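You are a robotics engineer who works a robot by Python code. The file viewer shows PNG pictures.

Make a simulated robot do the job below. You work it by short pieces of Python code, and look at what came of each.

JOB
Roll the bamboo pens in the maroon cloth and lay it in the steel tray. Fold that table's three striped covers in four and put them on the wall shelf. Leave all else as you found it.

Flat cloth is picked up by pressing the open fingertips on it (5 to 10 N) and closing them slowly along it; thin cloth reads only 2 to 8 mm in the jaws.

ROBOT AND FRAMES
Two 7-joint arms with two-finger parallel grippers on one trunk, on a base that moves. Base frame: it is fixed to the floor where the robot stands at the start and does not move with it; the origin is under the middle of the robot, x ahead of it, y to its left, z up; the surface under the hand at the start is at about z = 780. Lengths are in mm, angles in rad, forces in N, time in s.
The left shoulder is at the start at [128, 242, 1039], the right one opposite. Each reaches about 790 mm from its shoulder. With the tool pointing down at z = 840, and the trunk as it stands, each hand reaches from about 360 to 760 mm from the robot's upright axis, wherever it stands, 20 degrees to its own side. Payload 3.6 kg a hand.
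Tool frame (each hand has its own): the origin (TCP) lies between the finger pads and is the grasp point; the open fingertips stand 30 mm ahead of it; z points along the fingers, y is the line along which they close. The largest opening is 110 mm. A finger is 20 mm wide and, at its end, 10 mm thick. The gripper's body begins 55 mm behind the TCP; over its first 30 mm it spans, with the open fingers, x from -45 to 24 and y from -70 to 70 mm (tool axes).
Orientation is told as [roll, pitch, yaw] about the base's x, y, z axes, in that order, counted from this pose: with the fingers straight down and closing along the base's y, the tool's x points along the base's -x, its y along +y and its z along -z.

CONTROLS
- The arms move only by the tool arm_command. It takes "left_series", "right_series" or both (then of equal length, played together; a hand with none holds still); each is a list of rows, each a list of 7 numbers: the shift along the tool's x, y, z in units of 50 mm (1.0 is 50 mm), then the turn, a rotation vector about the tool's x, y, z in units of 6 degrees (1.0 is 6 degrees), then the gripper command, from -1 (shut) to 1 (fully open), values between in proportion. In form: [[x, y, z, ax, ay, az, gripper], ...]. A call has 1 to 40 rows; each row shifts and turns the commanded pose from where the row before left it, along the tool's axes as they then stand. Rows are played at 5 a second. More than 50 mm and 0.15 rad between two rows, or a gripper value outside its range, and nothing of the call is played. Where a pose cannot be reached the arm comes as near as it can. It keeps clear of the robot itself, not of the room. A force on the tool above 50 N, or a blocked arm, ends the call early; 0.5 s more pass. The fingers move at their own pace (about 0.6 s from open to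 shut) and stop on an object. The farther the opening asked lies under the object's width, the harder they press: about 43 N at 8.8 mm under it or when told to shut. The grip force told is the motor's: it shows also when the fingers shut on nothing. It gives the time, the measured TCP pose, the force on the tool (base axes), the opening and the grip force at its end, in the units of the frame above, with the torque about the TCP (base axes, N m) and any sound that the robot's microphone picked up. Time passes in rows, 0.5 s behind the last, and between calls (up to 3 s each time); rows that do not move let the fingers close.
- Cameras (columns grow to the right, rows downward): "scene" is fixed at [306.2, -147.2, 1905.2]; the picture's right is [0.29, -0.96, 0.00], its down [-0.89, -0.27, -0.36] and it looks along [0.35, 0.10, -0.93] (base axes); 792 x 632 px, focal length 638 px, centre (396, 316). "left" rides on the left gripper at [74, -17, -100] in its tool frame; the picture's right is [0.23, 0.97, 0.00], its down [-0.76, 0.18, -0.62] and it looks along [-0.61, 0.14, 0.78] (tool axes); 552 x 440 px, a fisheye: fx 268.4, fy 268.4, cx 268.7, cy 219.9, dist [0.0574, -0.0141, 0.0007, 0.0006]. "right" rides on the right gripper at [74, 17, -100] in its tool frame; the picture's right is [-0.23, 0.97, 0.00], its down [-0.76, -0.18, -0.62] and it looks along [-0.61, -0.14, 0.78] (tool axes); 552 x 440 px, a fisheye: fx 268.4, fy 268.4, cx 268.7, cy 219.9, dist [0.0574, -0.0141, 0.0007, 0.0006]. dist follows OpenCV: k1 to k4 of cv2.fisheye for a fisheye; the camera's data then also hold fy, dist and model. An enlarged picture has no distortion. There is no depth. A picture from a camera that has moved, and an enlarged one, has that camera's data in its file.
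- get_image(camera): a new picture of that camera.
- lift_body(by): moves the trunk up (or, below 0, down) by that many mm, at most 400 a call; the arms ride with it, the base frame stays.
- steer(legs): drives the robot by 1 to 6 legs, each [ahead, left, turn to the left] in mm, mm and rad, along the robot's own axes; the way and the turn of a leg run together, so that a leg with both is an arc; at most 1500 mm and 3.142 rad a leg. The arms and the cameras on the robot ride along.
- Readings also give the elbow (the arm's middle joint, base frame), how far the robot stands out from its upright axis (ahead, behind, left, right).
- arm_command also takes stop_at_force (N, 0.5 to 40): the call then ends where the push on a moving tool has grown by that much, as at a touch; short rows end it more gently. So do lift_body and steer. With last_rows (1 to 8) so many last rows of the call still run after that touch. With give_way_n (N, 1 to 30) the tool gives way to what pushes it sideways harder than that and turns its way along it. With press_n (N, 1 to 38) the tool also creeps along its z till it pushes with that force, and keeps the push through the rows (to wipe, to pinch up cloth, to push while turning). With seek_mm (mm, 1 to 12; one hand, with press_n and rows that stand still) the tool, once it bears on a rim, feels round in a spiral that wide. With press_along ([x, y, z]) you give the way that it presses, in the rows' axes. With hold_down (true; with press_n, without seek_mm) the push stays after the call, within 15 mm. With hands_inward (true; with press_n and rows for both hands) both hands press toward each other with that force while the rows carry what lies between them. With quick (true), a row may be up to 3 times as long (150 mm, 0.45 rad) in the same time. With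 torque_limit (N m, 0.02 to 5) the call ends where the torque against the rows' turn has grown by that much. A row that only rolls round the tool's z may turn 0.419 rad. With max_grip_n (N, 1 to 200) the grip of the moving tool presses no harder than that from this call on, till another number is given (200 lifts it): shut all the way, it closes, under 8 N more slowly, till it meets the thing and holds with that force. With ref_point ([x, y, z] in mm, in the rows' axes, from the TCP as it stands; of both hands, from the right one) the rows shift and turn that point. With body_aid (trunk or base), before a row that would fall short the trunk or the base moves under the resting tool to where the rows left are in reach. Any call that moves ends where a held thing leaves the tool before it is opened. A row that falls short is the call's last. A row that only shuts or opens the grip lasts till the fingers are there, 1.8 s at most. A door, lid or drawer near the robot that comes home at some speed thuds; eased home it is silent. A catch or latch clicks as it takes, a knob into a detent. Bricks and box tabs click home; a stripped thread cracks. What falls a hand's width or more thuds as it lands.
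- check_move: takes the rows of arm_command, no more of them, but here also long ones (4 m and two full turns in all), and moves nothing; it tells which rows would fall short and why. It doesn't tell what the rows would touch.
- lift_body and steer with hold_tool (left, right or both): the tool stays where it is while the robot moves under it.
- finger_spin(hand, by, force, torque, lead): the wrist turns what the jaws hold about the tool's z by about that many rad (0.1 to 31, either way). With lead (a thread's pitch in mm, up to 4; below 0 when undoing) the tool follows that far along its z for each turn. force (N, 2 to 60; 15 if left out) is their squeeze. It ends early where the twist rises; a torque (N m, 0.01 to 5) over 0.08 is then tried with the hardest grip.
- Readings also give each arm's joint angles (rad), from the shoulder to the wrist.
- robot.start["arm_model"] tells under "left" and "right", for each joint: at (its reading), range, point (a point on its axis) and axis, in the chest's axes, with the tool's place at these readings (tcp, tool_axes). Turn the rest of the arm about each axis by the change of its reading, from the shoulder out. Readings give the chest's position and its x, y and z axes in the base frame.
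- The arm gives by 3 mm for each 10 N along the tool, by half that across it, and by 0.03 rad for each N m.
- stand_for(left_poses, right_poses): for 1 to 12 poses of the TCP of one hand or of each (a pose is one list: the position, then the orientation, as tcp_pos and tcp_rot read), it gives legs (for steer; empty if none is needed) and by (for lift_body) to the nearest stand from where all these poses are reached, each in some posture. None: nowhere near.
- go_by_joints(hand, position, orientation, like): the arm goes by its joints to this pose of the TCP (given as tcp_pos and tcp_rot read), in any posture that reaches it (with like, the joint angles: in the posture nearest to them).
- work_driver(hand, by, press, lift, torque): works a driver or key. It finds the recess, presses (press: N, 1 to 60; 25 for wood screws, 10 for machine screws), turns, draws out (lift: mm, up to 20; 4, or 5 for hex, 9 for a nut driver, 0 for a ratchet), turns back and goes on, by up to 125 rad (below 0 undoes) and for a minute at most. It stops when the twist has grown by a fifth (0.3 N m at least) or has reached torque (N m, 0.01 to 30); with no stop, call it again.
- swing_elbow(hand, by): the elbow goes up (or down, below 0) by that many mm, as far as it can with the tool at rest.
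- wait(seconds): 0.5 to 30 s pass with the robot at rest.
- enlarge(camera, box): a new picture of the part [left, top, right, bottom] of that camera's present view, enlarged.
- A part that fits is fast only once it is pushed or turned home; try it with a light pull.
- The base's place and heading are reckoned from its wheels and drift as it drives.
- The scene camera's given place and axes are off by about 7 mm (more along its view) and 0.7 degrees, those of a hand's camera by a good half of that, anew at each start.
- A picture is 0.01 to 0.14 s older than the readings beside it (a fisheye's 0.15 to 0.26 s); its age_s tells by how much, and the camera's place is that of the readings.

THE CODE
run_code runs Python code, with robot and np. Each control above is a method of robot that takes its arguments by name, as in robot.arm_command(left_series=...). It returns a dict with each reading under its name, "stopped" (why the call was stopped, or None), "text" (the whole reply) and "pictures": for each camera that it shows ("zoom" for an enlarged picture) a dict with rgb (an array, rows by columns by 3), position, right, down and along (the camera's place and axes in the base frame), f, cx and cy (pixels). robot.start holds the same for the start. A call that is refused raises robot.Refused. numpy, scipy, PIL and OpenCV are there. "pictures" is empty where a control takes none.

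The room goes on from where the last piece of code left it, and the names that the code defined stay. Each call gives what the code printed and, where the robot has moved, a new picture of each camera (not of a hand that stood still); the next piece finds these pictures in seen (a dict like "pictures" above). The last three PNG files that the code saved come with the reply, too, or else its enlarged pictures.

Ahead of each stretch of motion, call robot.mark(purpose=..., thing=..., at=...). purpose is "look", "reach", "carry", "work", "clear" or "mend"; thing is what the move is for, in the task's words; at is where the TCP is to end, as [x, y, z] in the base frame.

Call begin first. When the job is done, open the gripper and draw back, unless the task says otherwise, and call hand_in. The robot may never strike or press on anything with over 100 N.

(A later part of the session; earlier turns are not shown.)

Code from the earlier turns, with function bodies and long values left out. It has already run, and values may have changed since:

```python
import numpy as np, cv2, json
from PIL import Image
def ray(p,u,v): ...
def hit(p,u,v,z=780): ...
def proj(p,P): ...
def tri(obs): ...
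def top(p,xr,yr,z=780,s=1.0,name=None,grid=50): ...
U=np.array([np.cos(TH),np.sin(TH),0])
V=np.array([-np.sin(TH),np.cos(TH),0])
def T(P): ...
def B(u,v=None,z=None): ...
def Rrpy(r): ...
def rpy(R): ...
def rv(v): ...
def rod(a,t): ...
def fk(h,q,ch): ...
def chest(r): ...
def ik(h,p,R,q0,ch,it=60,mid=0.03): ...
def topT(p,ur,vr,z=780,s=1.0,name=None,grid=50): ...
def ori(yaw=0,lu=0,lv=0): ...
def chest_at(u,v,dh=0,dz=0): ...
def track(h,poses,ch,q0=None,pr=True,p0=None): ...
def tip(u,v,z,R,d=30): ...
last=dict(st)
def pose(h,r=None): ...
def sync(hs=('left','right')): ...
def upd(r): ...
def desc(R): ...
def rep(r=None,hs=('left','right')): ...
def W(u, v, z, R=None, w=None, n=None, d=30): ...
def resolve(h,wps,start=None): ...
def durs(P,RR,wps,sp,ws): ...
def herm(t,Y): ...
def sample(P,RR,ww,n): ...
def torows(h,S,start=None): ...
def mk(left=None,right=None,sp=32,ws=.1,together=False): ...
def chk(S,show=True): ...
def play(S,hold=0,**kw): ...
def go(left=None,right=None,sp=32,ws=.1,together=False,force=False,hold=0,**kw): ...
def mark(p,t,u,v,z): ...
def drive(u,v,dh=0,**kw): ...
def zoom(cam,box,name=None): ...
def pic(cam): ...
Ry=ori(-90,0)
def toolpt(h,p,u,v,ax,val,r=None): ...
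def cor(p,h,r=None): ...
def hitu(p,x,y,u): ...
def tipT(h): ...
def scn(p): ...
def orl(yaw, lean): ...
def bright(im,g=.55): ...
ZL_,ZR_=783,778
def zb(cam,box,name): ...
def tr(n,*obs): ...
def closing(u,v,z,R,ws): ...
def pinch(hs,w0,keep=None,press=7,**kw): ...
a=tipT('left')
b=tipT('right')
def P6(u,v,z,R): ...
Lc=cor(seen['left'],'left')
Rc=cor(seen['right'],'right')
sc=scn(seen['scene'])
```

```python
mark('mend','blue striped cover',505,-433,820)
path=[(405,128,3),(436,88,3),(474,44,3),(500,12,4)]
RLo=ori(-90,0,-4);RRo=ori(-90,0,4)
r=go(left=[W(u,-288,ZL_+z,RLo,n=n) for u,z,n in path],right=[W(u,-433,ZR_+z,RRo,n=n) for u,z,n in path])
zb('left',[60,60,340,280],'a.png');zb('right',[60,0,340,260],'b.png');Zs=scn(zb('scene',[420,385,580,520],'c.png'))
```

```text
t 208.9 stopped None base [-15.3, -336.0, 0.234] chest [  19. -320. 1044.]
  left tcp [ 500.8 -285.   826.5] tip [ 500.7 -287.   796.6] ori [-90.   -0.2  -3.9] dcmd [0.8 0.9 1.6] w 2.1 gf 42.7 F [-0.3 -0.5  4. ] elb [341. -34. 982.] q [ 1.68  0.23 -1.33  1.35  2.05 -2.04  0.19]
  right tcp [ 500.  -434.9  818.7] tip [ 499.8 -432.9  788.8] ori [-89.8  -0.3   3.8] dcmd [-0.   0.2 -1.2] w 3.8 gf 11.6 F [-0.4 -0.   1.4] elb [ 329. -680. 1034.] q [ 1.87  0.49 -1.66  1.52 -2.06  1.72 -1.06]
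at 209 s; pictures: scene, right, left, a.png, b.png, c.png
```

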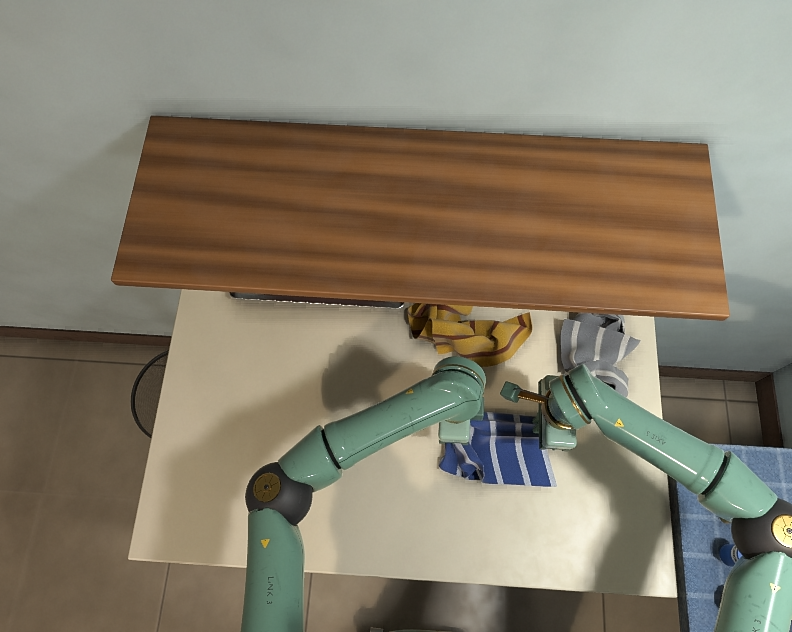

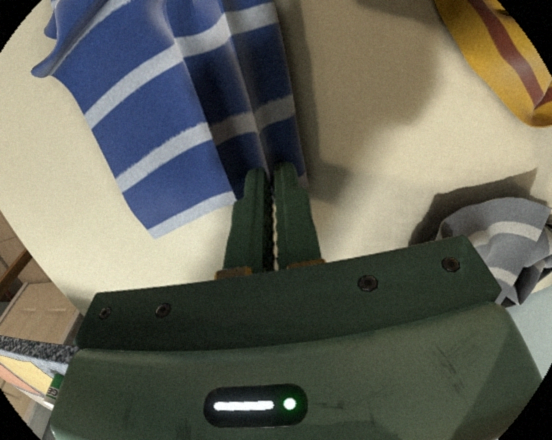

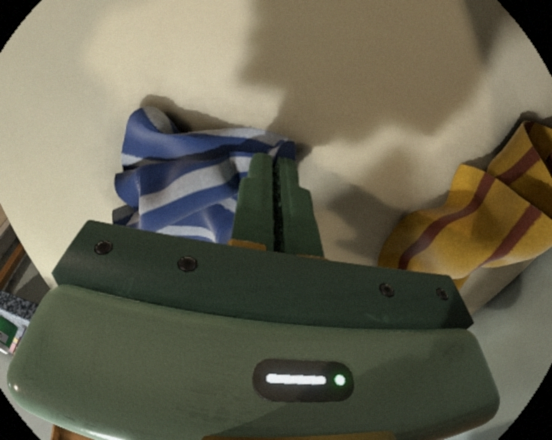

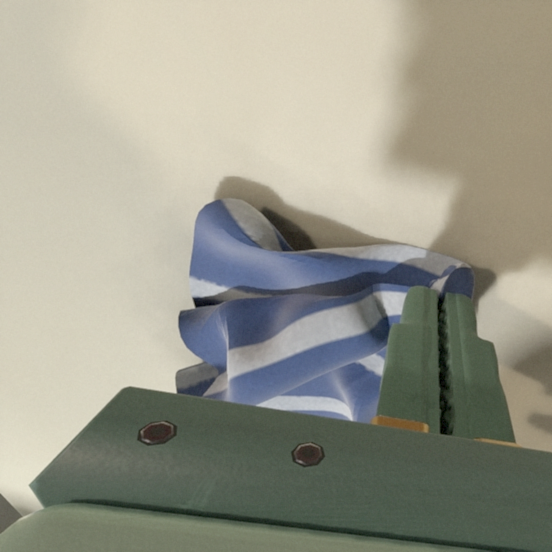

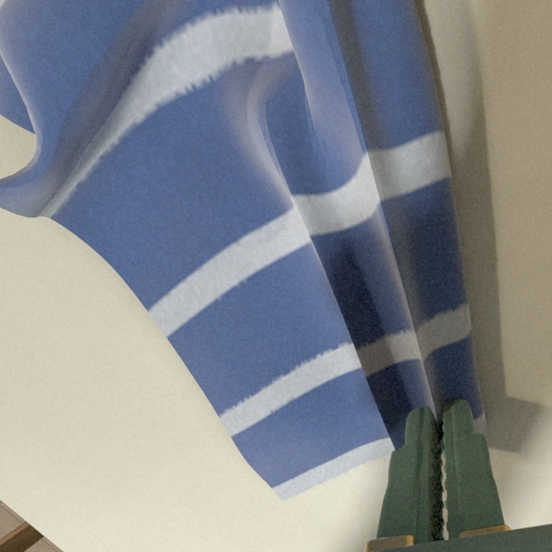

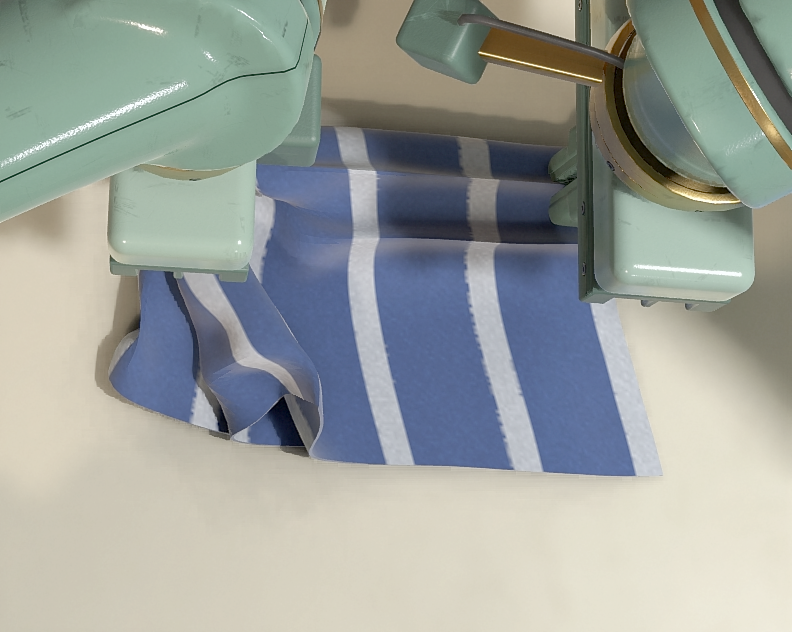

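```python
r=go(left=[W(520,-286,ZL_+16,RLo,n=4),W(527,-286,ZL_+16,RLo,w=18,n=3),W(540,-284,ZL_+24,RLo,n=3),W(530,-262,ZL_+60,RLo,n=3),W(470,-200,ZL_+70,Ry,n=5)],right=[W(520,-433,ZR_+14,RRo,n=4)])
zb('left',[130,100,400,300],'a.png');Zs=scn(zb('scene',[420,375,580,510],'c.png'))
```

```text
t 213.1 stopped None base [-15.3, -336.0, 0.234] chest [  20. -319. 1044.]
  left tcp [ 471.6 -198.8  883.5] tip [ 471.4 -198.8  853.5] ori [-90.   -0.3  -0.1] dcmd [1.6 1.2 0.5] w 18.3 gf 0.1 F [-0.  -0.1  0.8] elb [ 324.   46. 1027.] q [ 1.82  0.49 -1.38  1.63  2.29 -2.16  0.31]
  right tcp [ 520.2 -434.6  820.1] tip [ 520.1 -432.6  790.2] ori [-89.8  -0.2   3.7] dcmd [ 0.2  0.5 -1.8] w 3.8 gf 11.6 F [-0.4  0.1  0.4] elb [ 334. -668. 1036.] q [ 1.88  0.45 -1.66  1.41 -2.04  1.72 -1.13]
at 213 s; pictures: scene, right, left, a.png, c.png
```

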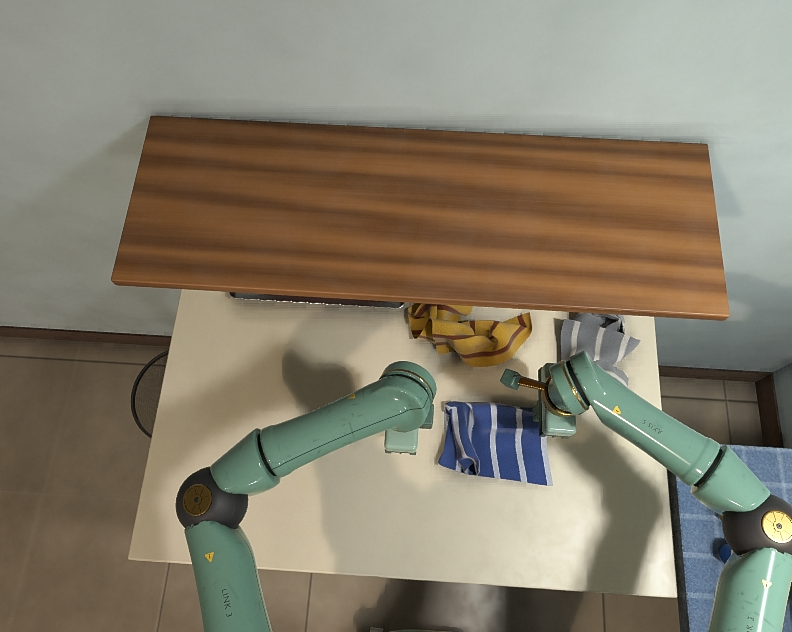

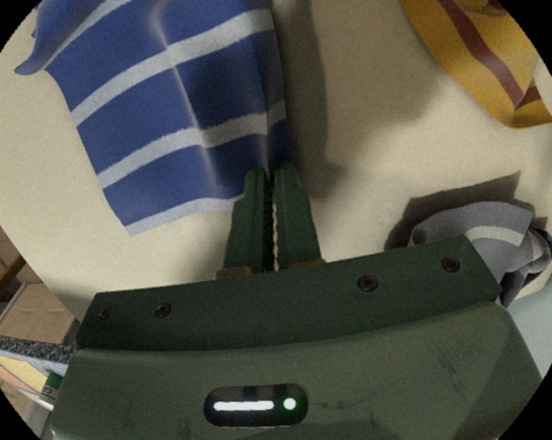

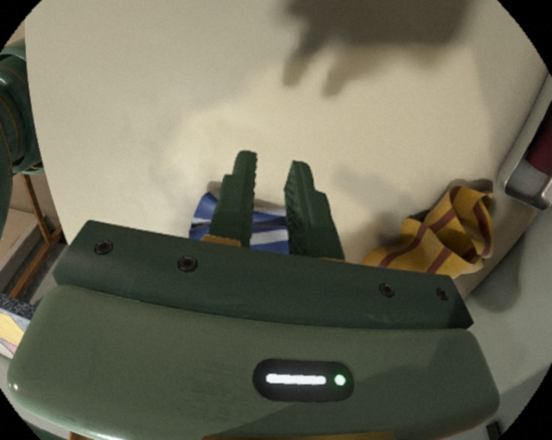

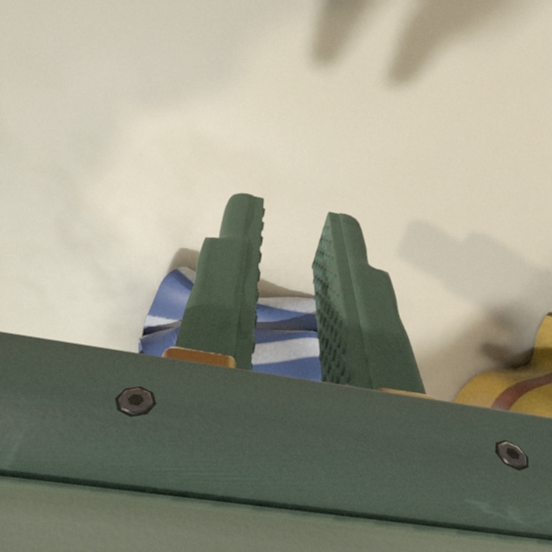

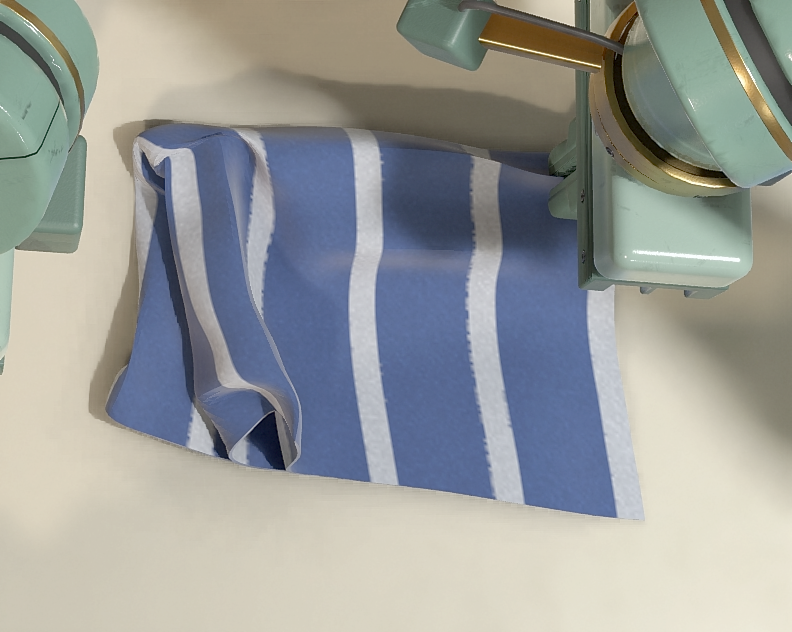

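```python
SOFF=-8*U+15*V
Zs=scn(zoom('scene',[420,375,580,510]))
topT(Zs,(380,550),(-470,-240),z=795,s=4,grid=20,name='a.png');
Rc=cor(seen['right'],'right');sc=scn(seen['scene'])
zb('right',[0,0,170,150],'b.png');
tr('loop tip',(Rc,15,70),(sc,480,470));tr('corner',(Rc,131,236),(sc,553,486));
```

```text
loop tip [ 412.4 -326.7  813.8] [2.2 2.2]
corner [ 398.3 -459.8  771.5] [0.4 0.4]
at 213 s; pictures: a.png, b.png
```

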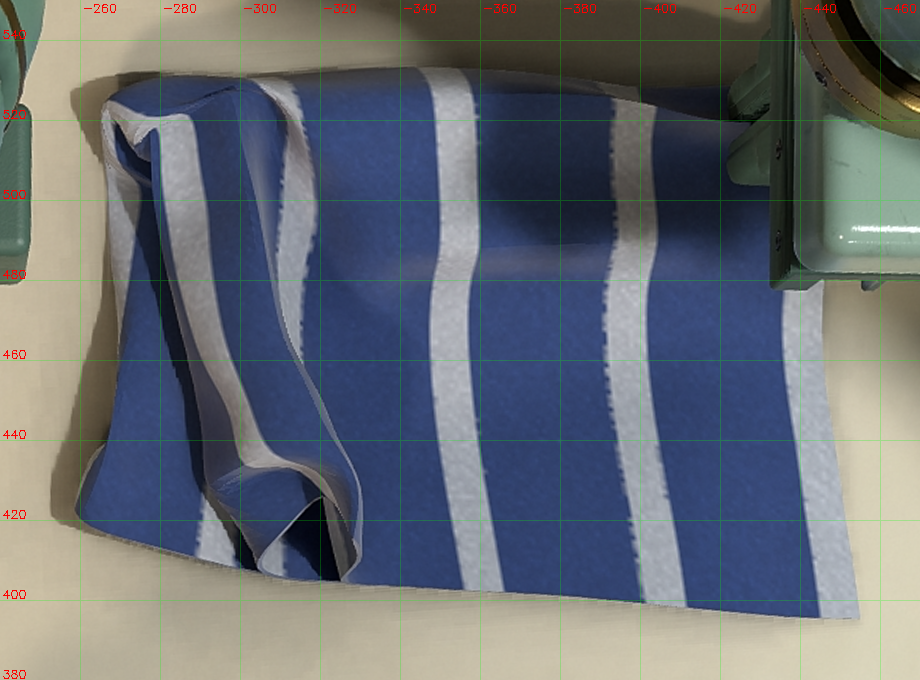

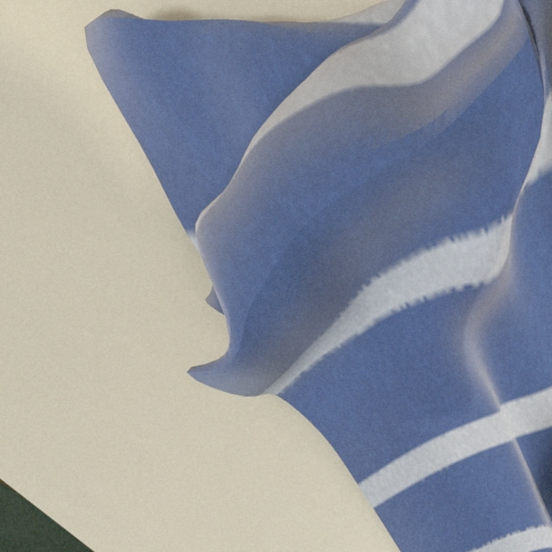

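```python
mark('mend','blue striped cover',452,-262,818)
Rs=ori(-90,0,-14)
r=go(left=[W(452,-300,ZL_+62,Rs,w=42),W(452,-342,ZL_+42,Rs,n=3),W(452,-344,ZL_+13,Rs,n=3),W(452,-305,ZL_+14,Rs,n=5),W(452,-280,ZL_+8,Rs,n=4),W(452,-262,ZL_+5,Rs,n=4),W(452,-258,ZL_+40,Rs,n=3),W(490,-215,ZL_+60,Ry,n=4)])
Zs=scn(zb('scene',[420,375,580,510],'c.png'));zb('right',[0,0,300,250],'b.png');
```

```text
t 219.5 stopped None base [-15.3, -336.0, 0.234] chest [  19. -319. 1044.]
  left tcp [ 492.  -213.8  873.6] tip [ 491.9 -213.7  843.6] ori [-90.   -0.2   0.1] dcmd [2.  1.2 0.6] w 42.2 gf 0.1 F [-0.2 -0.1  0.4] elb [ 332.   23. 1019.] q [ 1.79  0.41 -1.36  1.51  2.24 -2.16  0.27]
at 220 s; pictures: scene, left, c.png, b.png
```

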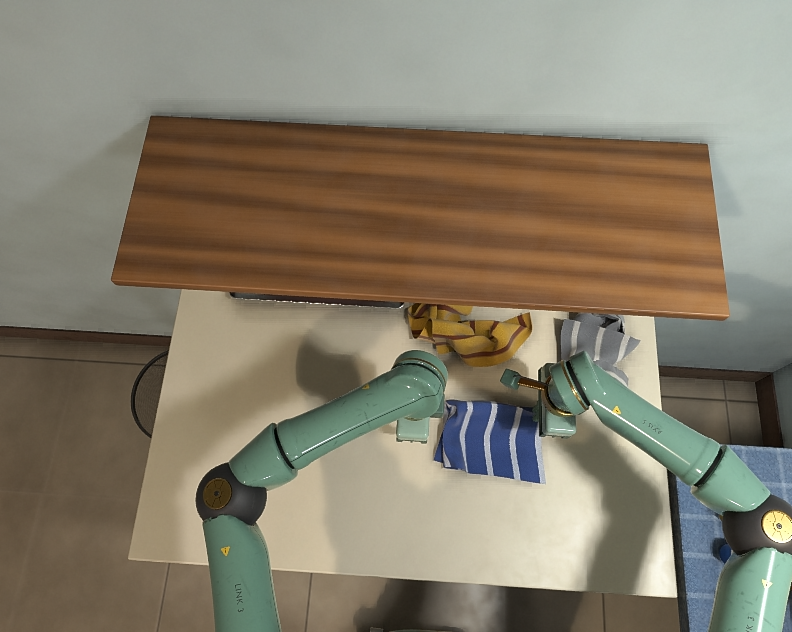

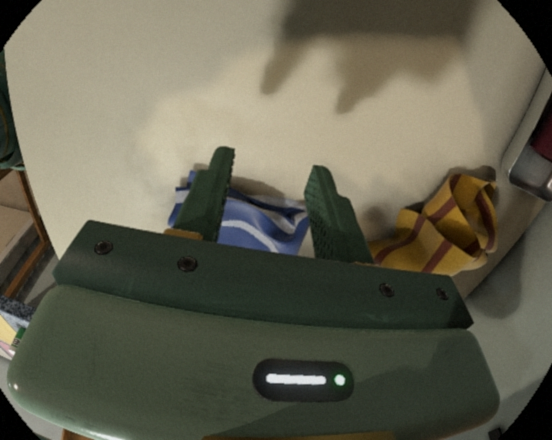

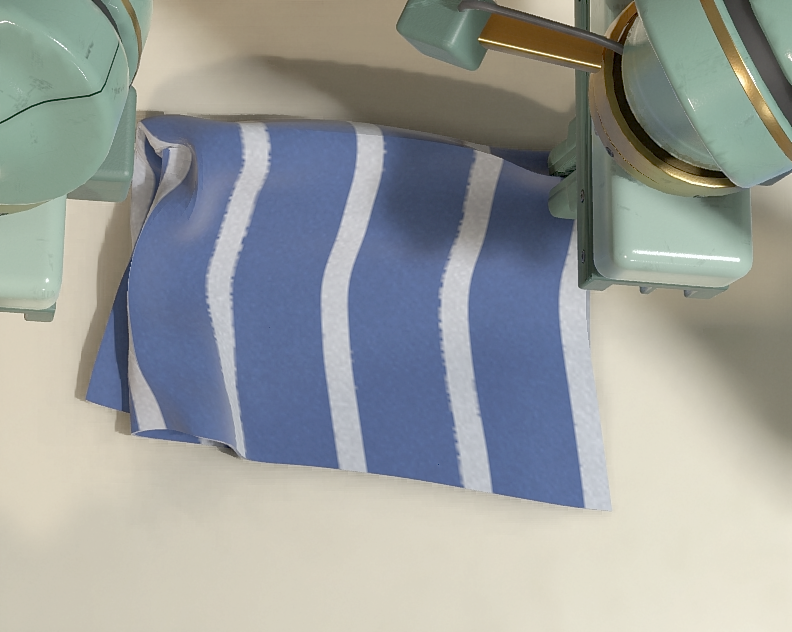

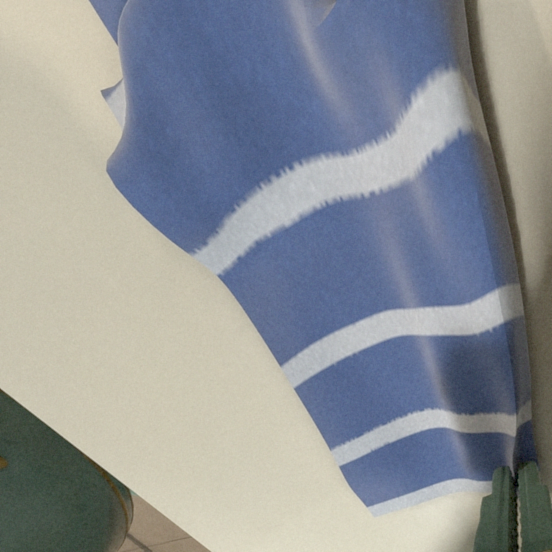

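```python
mark('reach','blue striped cover',522,-305,820)
Rs=ori(-90,0,-15)
r=go(left=[W(520,-295,ZL_+58,Rs,w=42),W(521,-312,ZL_+42,Rs,n=3),W(521,-312,ZL_+9,Rs,n=5)])
zb('left',[170,60,400,280],'a.png');
```

```text
t 222.2 stopped None base [-15.3, -336.0, 0.234] chest [  19. -319. 1044.]
  left tcp [ 522.6 -303.3  820.7] tip [ 522.4 -311.   791.7] ori [-90.2  -0.2 -14.9] dcmd [ 1.6  0.9 -0.3] w 42.2 gf 0.0 F [-0.2 -0.4  0.4] elb [336. -39. 957.] q [ 1.58  0.2  -1.19  1.26  1.95 -1.9   0.01]
at 222 s; pictures: scene, left, a.png
```

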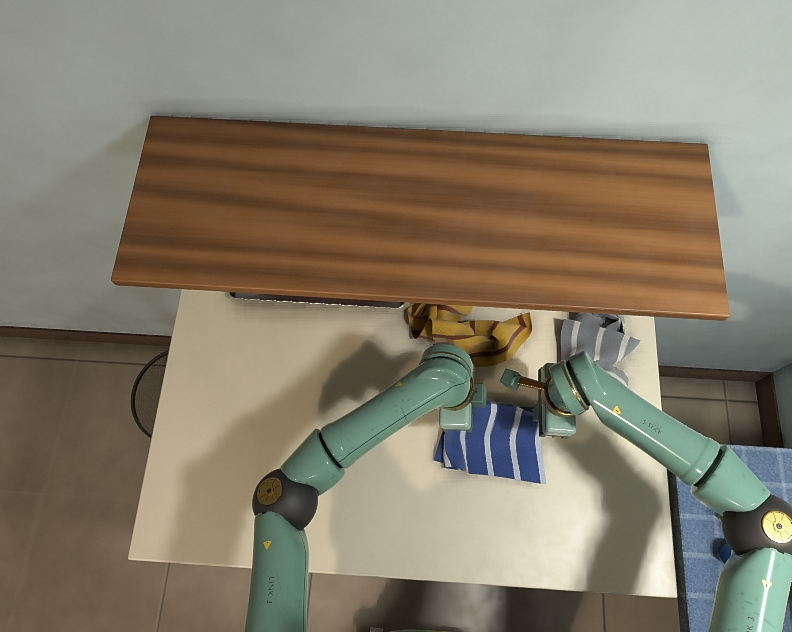

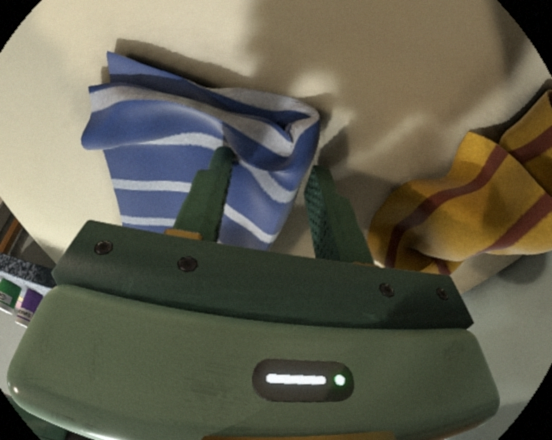

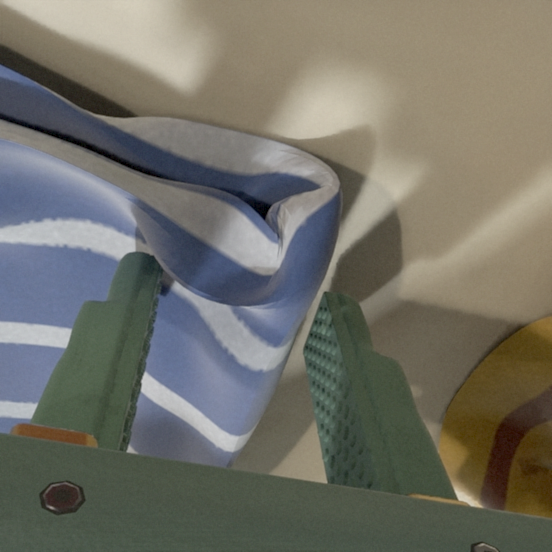

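```python
rep()
p=pic('scene')
```

```text
t 222.2 stopped None base [-15.3, -336.0, 0.234] chest [  19. -319. 1044.]
  left tcp [ 522.6 -303.3  820.7] tip [ 522.4 -311.   791.7] ori [-90.2  -0.2 -14.9] dcmd [ 1.6  0.9 -0.3] w 42.2 gf 0.0 F [-0.2 -0.4  0.4] elb [336. -39. 957.] q [ 1.58  0.2  -1.19  1.26  1.95 -1.9   0.01]
  right tcp [ 520.2 -434.6  820.1] tip [ 520.1 -432.6  790.2] ori [-89.8  -0.2   3.7] dcmd [ 0.2  0.5 -1.8] w 3.8 gf 11.6 F [-0.5  0.1  0.3] elb [ 335. -667. 1036.] q [ 1.88  0.45 -1.66  1.41 -2.04  1.72 -1.13]
at 222 s; pictures: none, as the robot has not moved
```

```python
p=pic('scene');Image.fromarray(p['rgb']).resize((1584,1264),Image.LANCZOS).save('s.png')
pl=pic('left');Image.fromarray(bright(pl['rgb'],.7)).resize((1104,880),Image.LANCZOS).save('l.png')
pr=pic('right');Image.fromarray(bright(pr['rgb'],.7)).resize((1104,880),Image.LANCZOS).save('r.png')
print(T(p['position']))
```

```text
[ 265.24 -212.31 1905.2 ]
at 222 s; pictures: s.png, l.png, r.png
```

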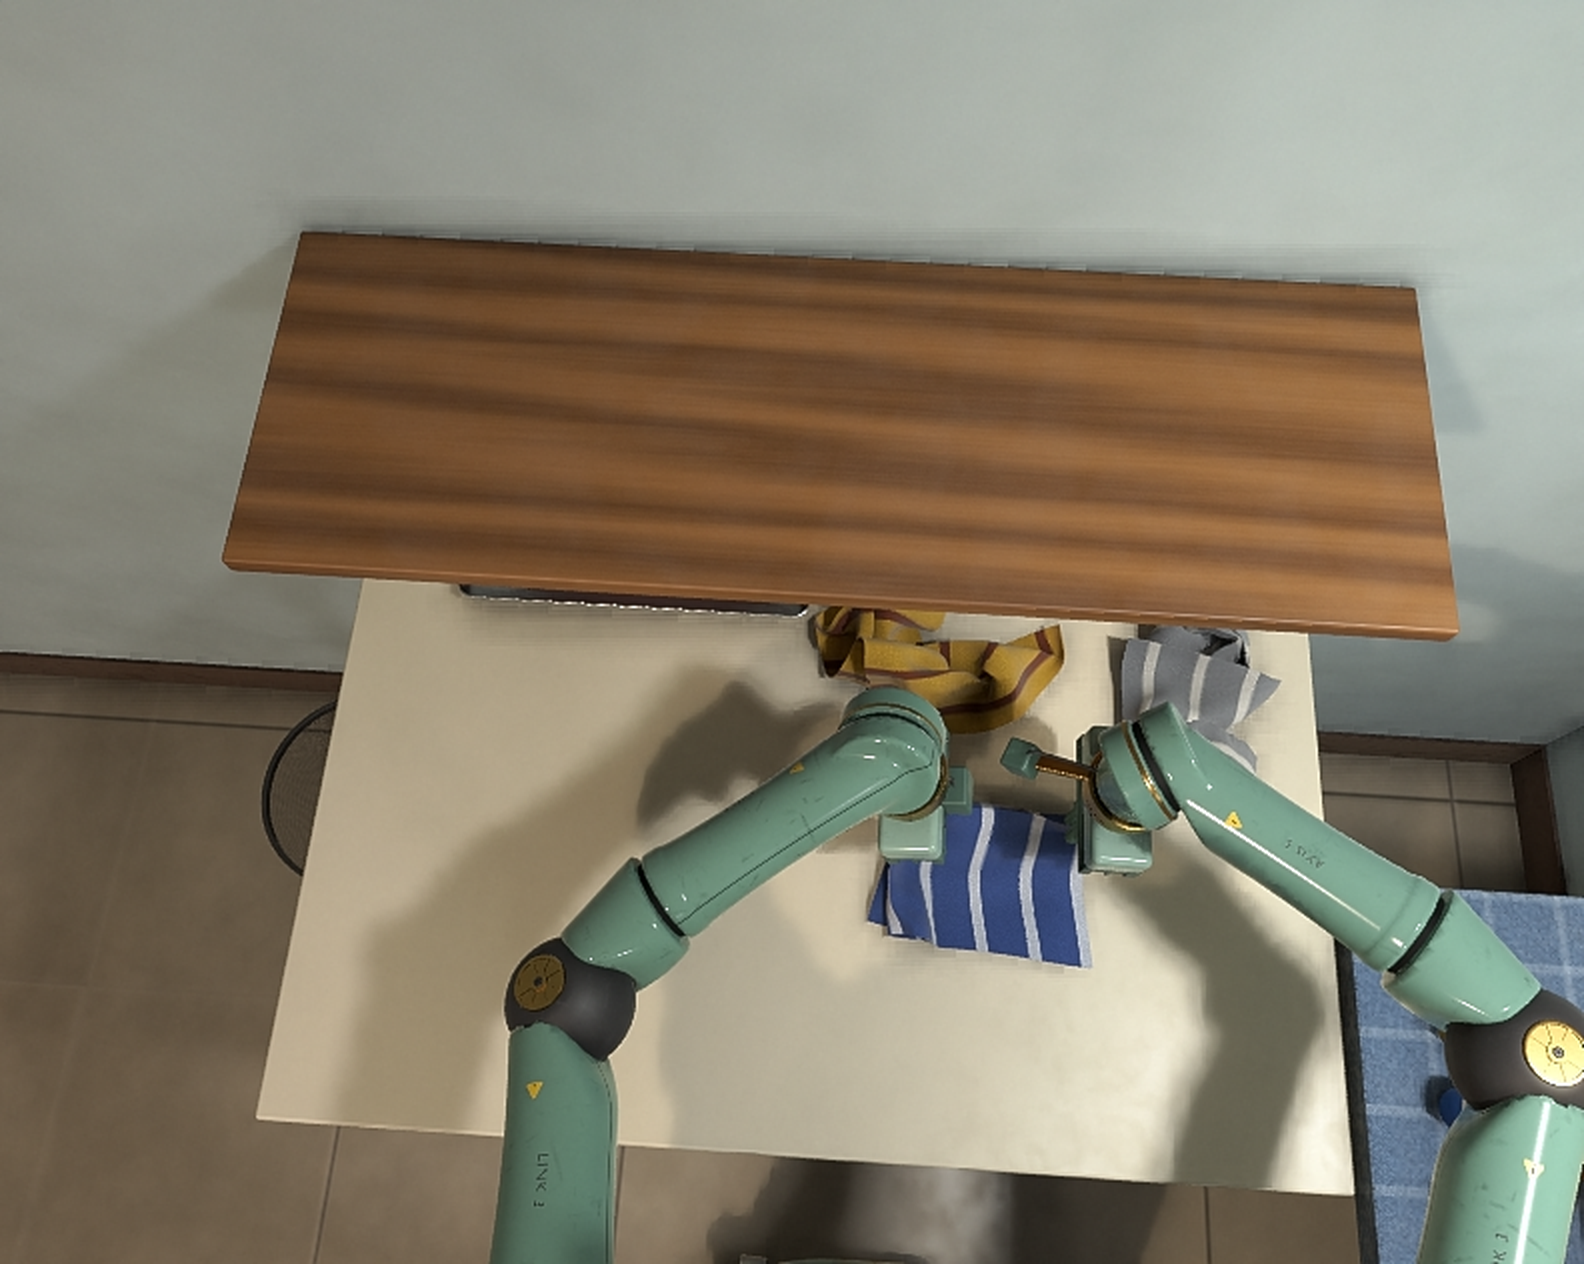

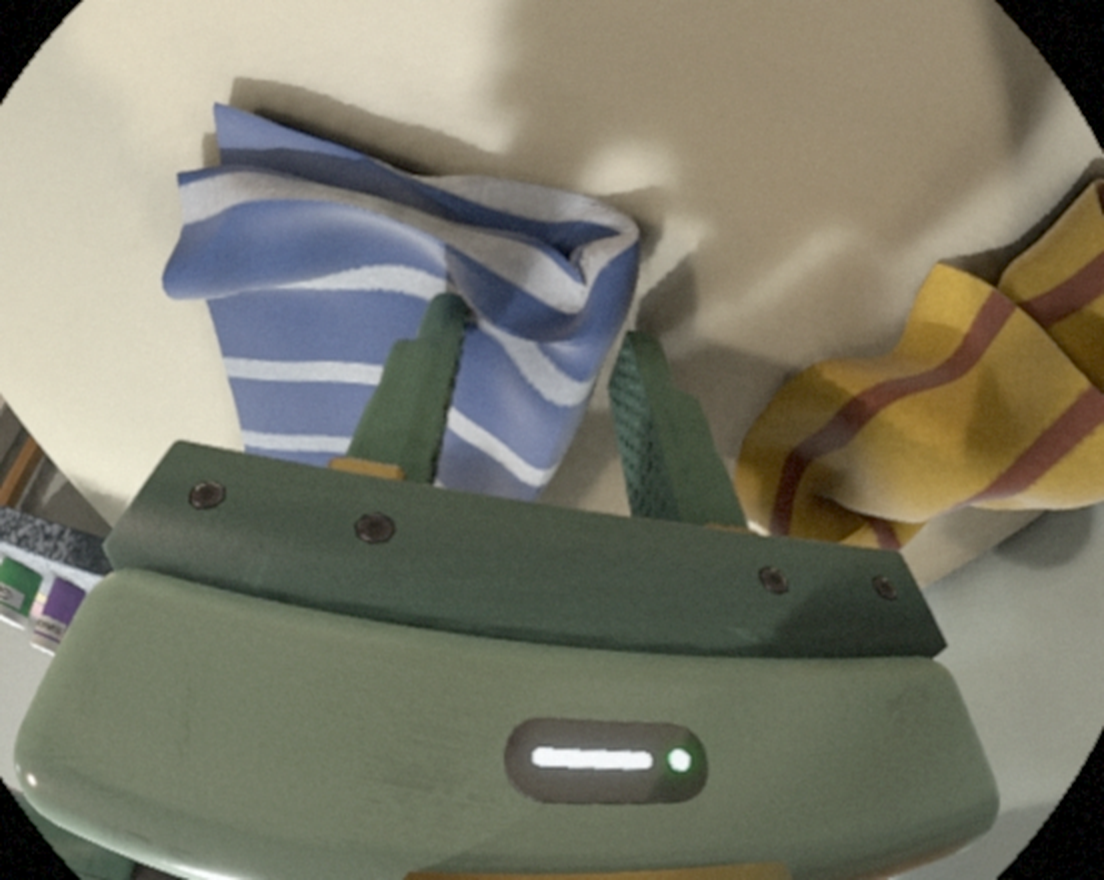

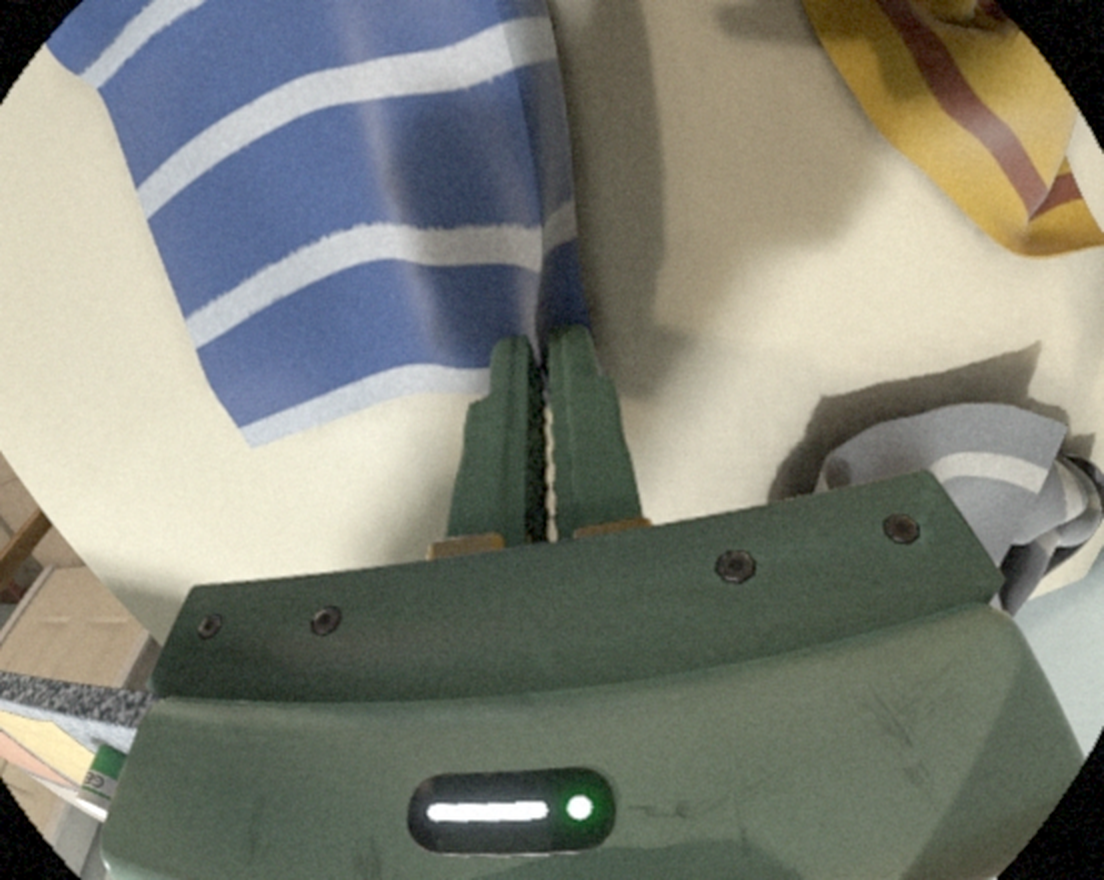

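```python
def ol(R,lu): return rv(np.radians(lu)*(-V))@R
for (u0,dz) in [(-90,0),(20,0),(20,100),(40,0)]:
    print('base',u0,dz)
    for h,v,R in (('left',-312,Rs),('right',-433,RRo)):
        ps=[tip(500,v,830,R),tip(455,v,910,R),tip(455,v,1030,ol(R,25)),tip(470,v,1170,ol(R,50)),tip(500,v,1300,ol(R,62))]
        q=track(h,ps,chest_at(-90,-320),last[h+'_joint angles'],pr=(u0==-90))
        if u0!=-90: track(h,[tip(750,v,1290,ol(R,65)),tip(690,v,1205,ol(R,60)),tip(620,v,1163,ol(R,58))],chest_at(u0,-320,0,dz),q)
```

```text
base -90 0
left [ 500. -304.  859.] q [ 1.64  0.27 -1.2   1.44  2.05 -1.95  0.17] err 0 0.00 w0 elb [344. -21. 976.] wr [ 500. -255. 1043.]
left [ 455. -304.  939.] q [ 1.82  0.33 -1.22  1.62  2.28 -2.03  0.39] err 0 0.00 w0 elb [ 347.   -3. 1030.] wr [ 455. -255. 1123.]
left [ 443. -304. 1056.] q [ 2.05  0.36 -1.16  1.84  2.15 -2.06  0.53] err 0 0.00 w0 elb [ 338.    7. 1102.] wr [ 365. -255. 1223.]
left [ 448. -304. 1189.] q [ 2.25  0.32 -1.06  1.81  1.97 -2.14  0.47] err 0 0.00 w0 elb [ 321.   -4. 1163.] wr [ 307. -255. 1307.]
left [ 474. -304. 1314.] q [ 2.38  0.19 -0.93  1.47  1.79 -2.14  0.17] err 0 0.00 w0 elb [ 307.  -43. 1203.] wr [ 312. -255. 1400.]
right [ 500. -435.  860.] q [ 1.95  0.49 -1.64  1.54 -2.03  1.78 -1.08] err 0 0.00 w0 elb [ 331. -683. 1057.] wr [ 500. -448. 1049.]
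right [ 455. -435.  940.] q [ 2.1   0.55 -1.58  1.72 -1.96  1.93 -1.03] err 0 0.00 w0 elb [ 316. -701. 1101.] wr [ 455. -448. 1129.]
right [ 442. -435. 1057.] q [ 2.35  0.62 -1.49  1.94 -2.12  1.93 -0.88] err 0 0.00 w0 elb [ 283. -719. 1164.] wr [ 362. -448. 1229.]
right [ 447. -435. 1189.] q [ 2.59  0.61 -1.45  1.92 -2.29  1.92 -0.89] err 0 0.00 w0 elb [ 247. -717. 1219.] wr [ 302. -448. 1311.]
right [ 474. -435. 1314.] q [ 2.73  0.5  -1.43  1.58 -2.33  1.86 -1.1 ] err 0 0.00 w0 elb [ 230. -686. 1257.] wr [ 306. -448. 1403.]
base 20 0
left [ 724. -304. 1302.] q [ 2.27  0.03 -0.87  0.97  1.34 -1.69 -0.41] err 0 0.00 w0 elb [ 434.  -91. 1175.] wr [ 557. -255. 1380.]
left [ 665. -304. 1219.] q [ 2.1   0.19 -0.92  1.49  1.5  -1.96  0.  ] err 0 0.00 w0 elb [ 452.  -42. 1123.] wr [ 506. -255. 1311.]
left [ 595. -304. 1178.] q [ 2.09  0.29 -1.    1.83  1.69 -2.12  0.35] err 0 0.00 w0 elb [ 448.  -12. 1118.] wr [ 440. -255. 1276.]
right [ 723. -435. 1303.] q [ 2.53  0.32 -1.45  1.13 -2.37  1.53 -1.21] err 0 0.00 w0 elb [ 393. -634. 1226.] wr [ 551. -448. 1383.]
right [ 664. -435. 1220.] q [ 2.49  0.52 -1.49  1.61 -2.42  1.66 -0.97] err 0 0.00 w0 elb [ 385. -690. 1205.] wr [ 500. -448. 1315.]
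right [ 595. -435. 1179.] q [ 2.52  0.62 -1.49  1.94 -2.44  1.79 -0.82] err 0 0.00 w0 elb [ 368. -720. 1203.] wr [ 434. -448. 1279.]
base 20 100
left [ 724. -304. 1302.] q [ 2.03  0.17 -0.95  1.36  1.25 -1.69 -0.22] err 0 0.00 w0 elb [ 458.  -49. 1203.] wr [ 557. -255. 1380.]
left [ 665. -304. 1219.] q [ 1.89  0.29 -1.01  1.74  1.34 -1.88  0.1 ] err 0 0.00 w0 elb [ 459.  -14. 1158.] wr [ 506. -255. 1311.]
left [ 595. -304. 1178.] q [ 1.87  0.35 -1.08  2.04  1.47 -2.07  0.42] err 0 0.00 w0 elb [ 455.    5. 1149.] wr [ 440. -255. 1276.]
right [ 723. -435. 1303.] q [ 2.38  0.47 -1.5   1.49 -2.52  1.49 -0.94] err 0 0.00 w0 elb [ 407. -678. 1281.] wr [ 551. -448. 1383.]
right [ 664. -435. 1220.] q [ 2.34  0.6  -1.56  1.86 -2.59  1.6  -0.75] err 0 0.00 w0 elb [ 398. -714. 1261.] wr [ 500. -448. 1315.]
right [ 595. -435. 1179.] q [ 2.37  0.67 -1.6   2.16 -2.64  1.73 -0.59] err 0 0.00 w0 elb [ 385. -733. 1261.] wr [ 434. -448. 1279.]
base 40 0
left [ 724. -304. 1302.] q [ 2.26  0.06 -0.87  1.09  1.38 -1.77 -0.32] err 0 0.00 w0 elb [ 456.  -81. 1172.] wr [ 557. -255. 1380.]
left [ 665. -304. 1219.] q [ 2.11  0.21 -0.93  1.57  1.55 -2.01  0.09] err 0 0.00 w0 elb [ 470.  -35. 1127.] wr [ 506. -255. 1311.]
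left [ 595. -304. 1178.] q [ 2.13  0.31 -1.02  1.89  1.75 -2.15  0.43] err 0 0.00 w0 elb [ 464.   -7. 1129.] wr [ 440. -255. 1276.]
right [ 723. -435. 1303.] q [ 2.55  0.37 -1.46  1.23 -2.38  1.58 -1.17] err 0 0.00 w0 elb [ 406. -647. 1229.] wr [ 551. -448. 1383.]
right [ 664. -435. 1220.] q [ 2.52  0.54 -1.49  1.69 -2.42  1.7  -0.95] err 0 0.00 w0 elb [ 398. -698. 1209.] wr [ 500. -448. 1315.]
right [ 595. -435. 1179.] q [ 2.55  0.64 -1.48  2.   -2.43  1.83 -0.79] err 0 0.00 w0 elb [ 382. -724. 1207.] wr [ 434. -448. 1279.]
at 222 s; pictures: none, as the robot has not moved
```

```python
mark('reach','blue striped cover',521,-312,820)
go(left=closing(521,-312,ZL_+7,Rs,[32,22,12,0,0,0]))
wl=last['left_gripper_opening'] if 'left_gripper_opening' in last else None
print([k for k in last.keys()])
```

```text
t 233.7 stopped None base [-15.3, -336.0, 0.234] chest [  19. -320. 1044.]
  left tcp [ 522.2 -303.6  820.3] tip [ 521.9 -311.4  791.3] ori [-90.3  -0.5 -15.1] dcmd [1.2 0.6 1.3] w 3.4 gf 42.2 F [-0.5 -1.7  3.7] elb [336. -39. 957.] q [ 1.58  0.2  -1.18  1.26  1.95 -1.9   0.  ]
['stopped', 'text', 't', 'left_tcp_pos', 'left_tcp_rot', 'left_wrist_force', 'left_moment', 'left_width', 'left_gripper_force', 'left_joint angles', 'left_elbow', 'right_tcp_pos', 'right_tcp_rot', 'right_wrist_force', 'right_moment', 'right_width', 'right_gripper_force', 'right_joint angles', 'right_elbow', 'trunk travel left (down, up)', 'robot x, y, heading', 'stands out', 'chest position', 'chest axes', 'pictures', 'arm_model', "left joints allow a turn about the tool's z of", "right joints allow a turn about the tool's z of", 'stopped in row 4 (left hand)', 'left_mean force', 'right_mean force', 'right hand out of reach, approached as far as the arm can', 'stopped in row 3 (left hand)', 'stopped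 in row 1 (left hand)']
at 234 s; pictures: scene, left
```

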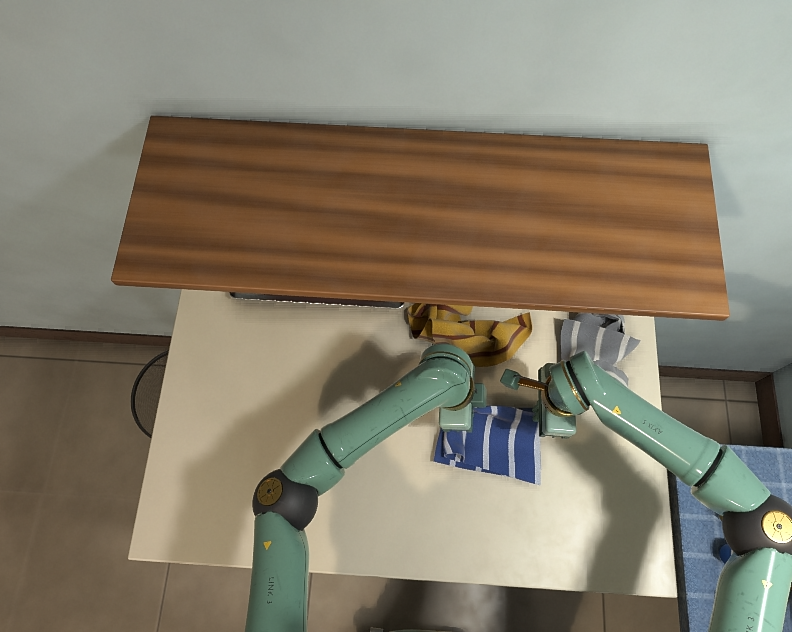

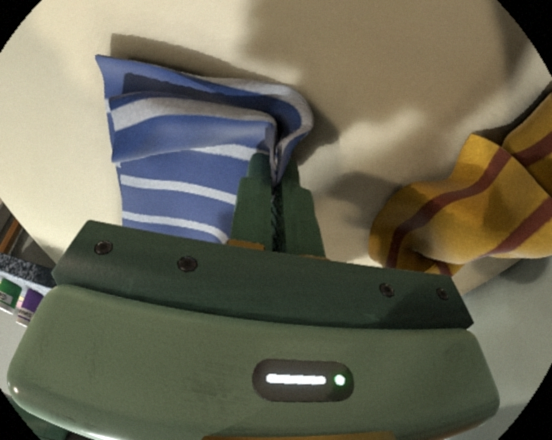

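```python
mark('carry','blue striped cover',474,-370,1314)
def both(path,vl,vr,Rl,Rr,w=None):
    return dict(left=[W(u,vl,z+5,ol(Rl,l),w=w) for u,z,l in path],right=[W(u,vr,z,ol(Rr,l),w=w) for u,z,l in path])
go(**both([(502,825,0),(458,905,3),(455,1030,25),(470,1170,50),(500,1305,62)],-311,-433,Rs,RRo),together=True,sp=34)
zoom('scene',[330,220,650,480],'a.png')
zb('left',[60,20,480,360],'b.png');zb('right',[60,20,480,360],'c.png');
```

```text
t 238.1 stopped None base [-15.3, -336.0, 0.234] chest [  19. -319. 1044.]
  left tcp [ 477.7 -302.6 1324.5] tip [ 503.1 -310.4 1310.7] ori [-99.5  59.8 -18.3] dcmd [3.3 0.6 0.9] w 3.1 gf 43.0 F [-0.2 -0.6  0.3] elb [ 298.  -48. 1208.] q [ 2.4   0.16 -0.92  1.39  1.78 -2.12  0.1 ]
  right tcp [ 476.4 -434.  1317.8] tip [ 502.7 -431.8 1303.6] ori [-87.4  61.6   5.1] dcmd [ 2.8  1.1 -1.2] w 3.4 gf 10.1 F [-0.4  0.3 -0.1] elb [ 227. -682. 1258.] q [ 2.73  0.49 -1.45  1.54 -2.32  1.85 -1.12]
at 239 s; pictures: scene, right, left, a.png, b.png, c.png
```

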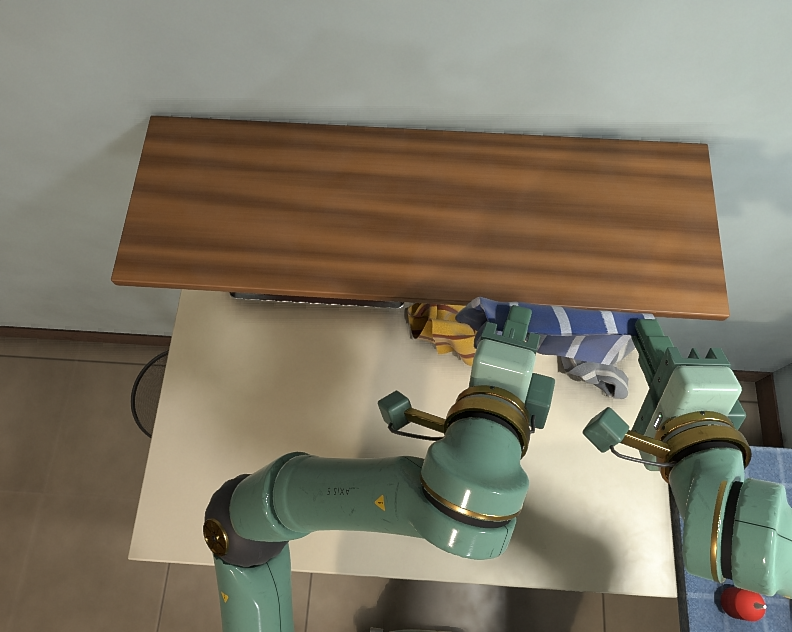

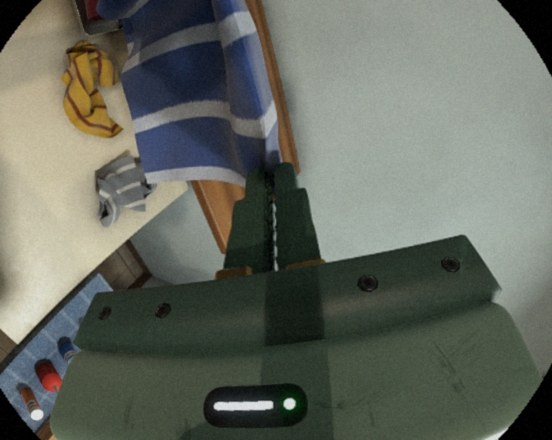

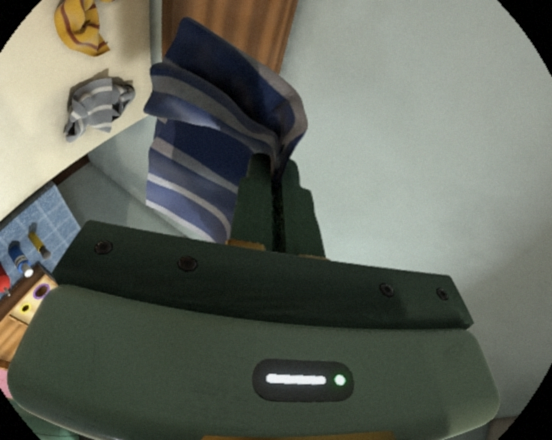

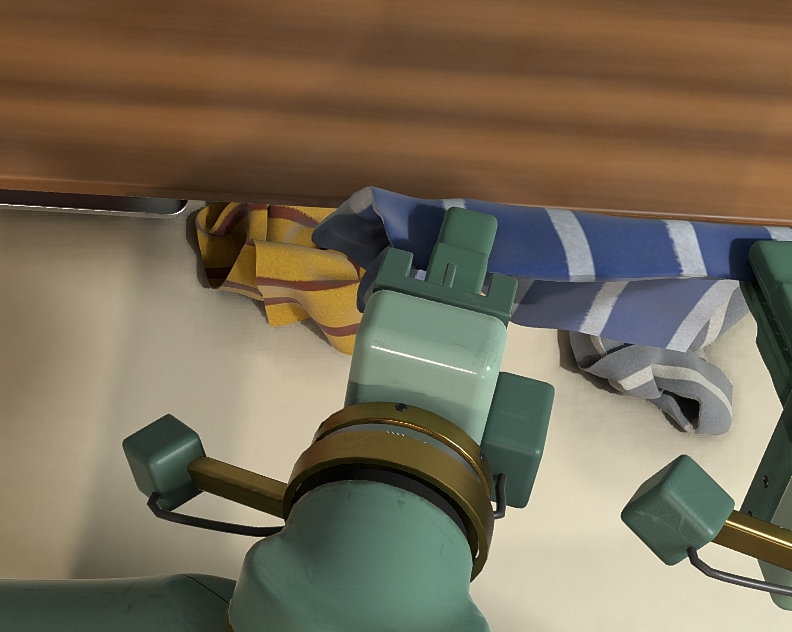

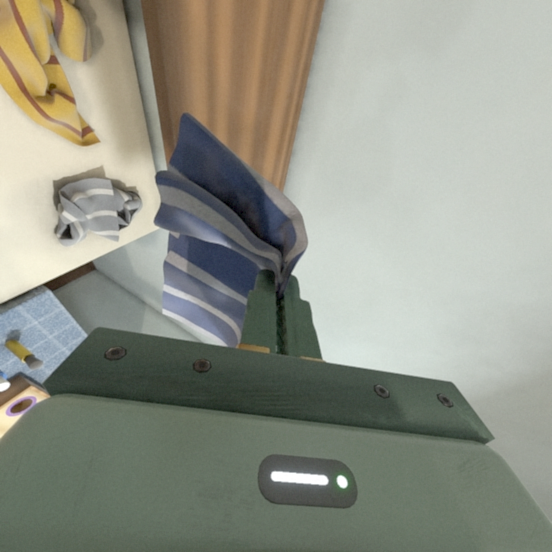

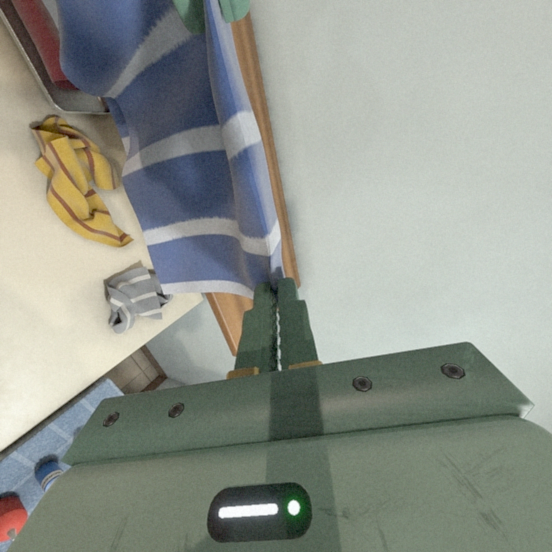

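```python
ps=pic('scene');pr=pic('right');pl=pic('left')
Z1=zb('right',[120,120,340,296],'a.png')
Z2=zoom('scene',[660,120,792,340],'b.png')
print(Z1['rgb'].shape,Z2['rgb'].shape)
for x,y,z in [(578,-610,1144),(838,-610,1144),(578,-610,1122),(578,-400,1144),(578,-300,1144)]:
    print((x,y,z),proj(cor(Z1,'right'),B(x,y,z)).round(),proj(scn(Z2),B(x,y,z)).round(),proj(cor(pl,'left'),B(x,y,z)).round())
```

```text
(552, 552, 3) (632, 792, 3)
(578, -610, 1144) [294. 409.] [625. 565.] [178. 226.]
(838, -610, 1144) [457. 211.] [558.  78.] [258. 155.]
(578, -610, 1122) [267. 402.] [601. 583.] [169. 219.]
(578, -400, 1144) [146.  64.] [151. 538.] [170. 126.]
(578, -300, 1144) [  18. -236.] [-72. 524.] [170.  44.]
at 239 s; pictures: a.png, b.png
```

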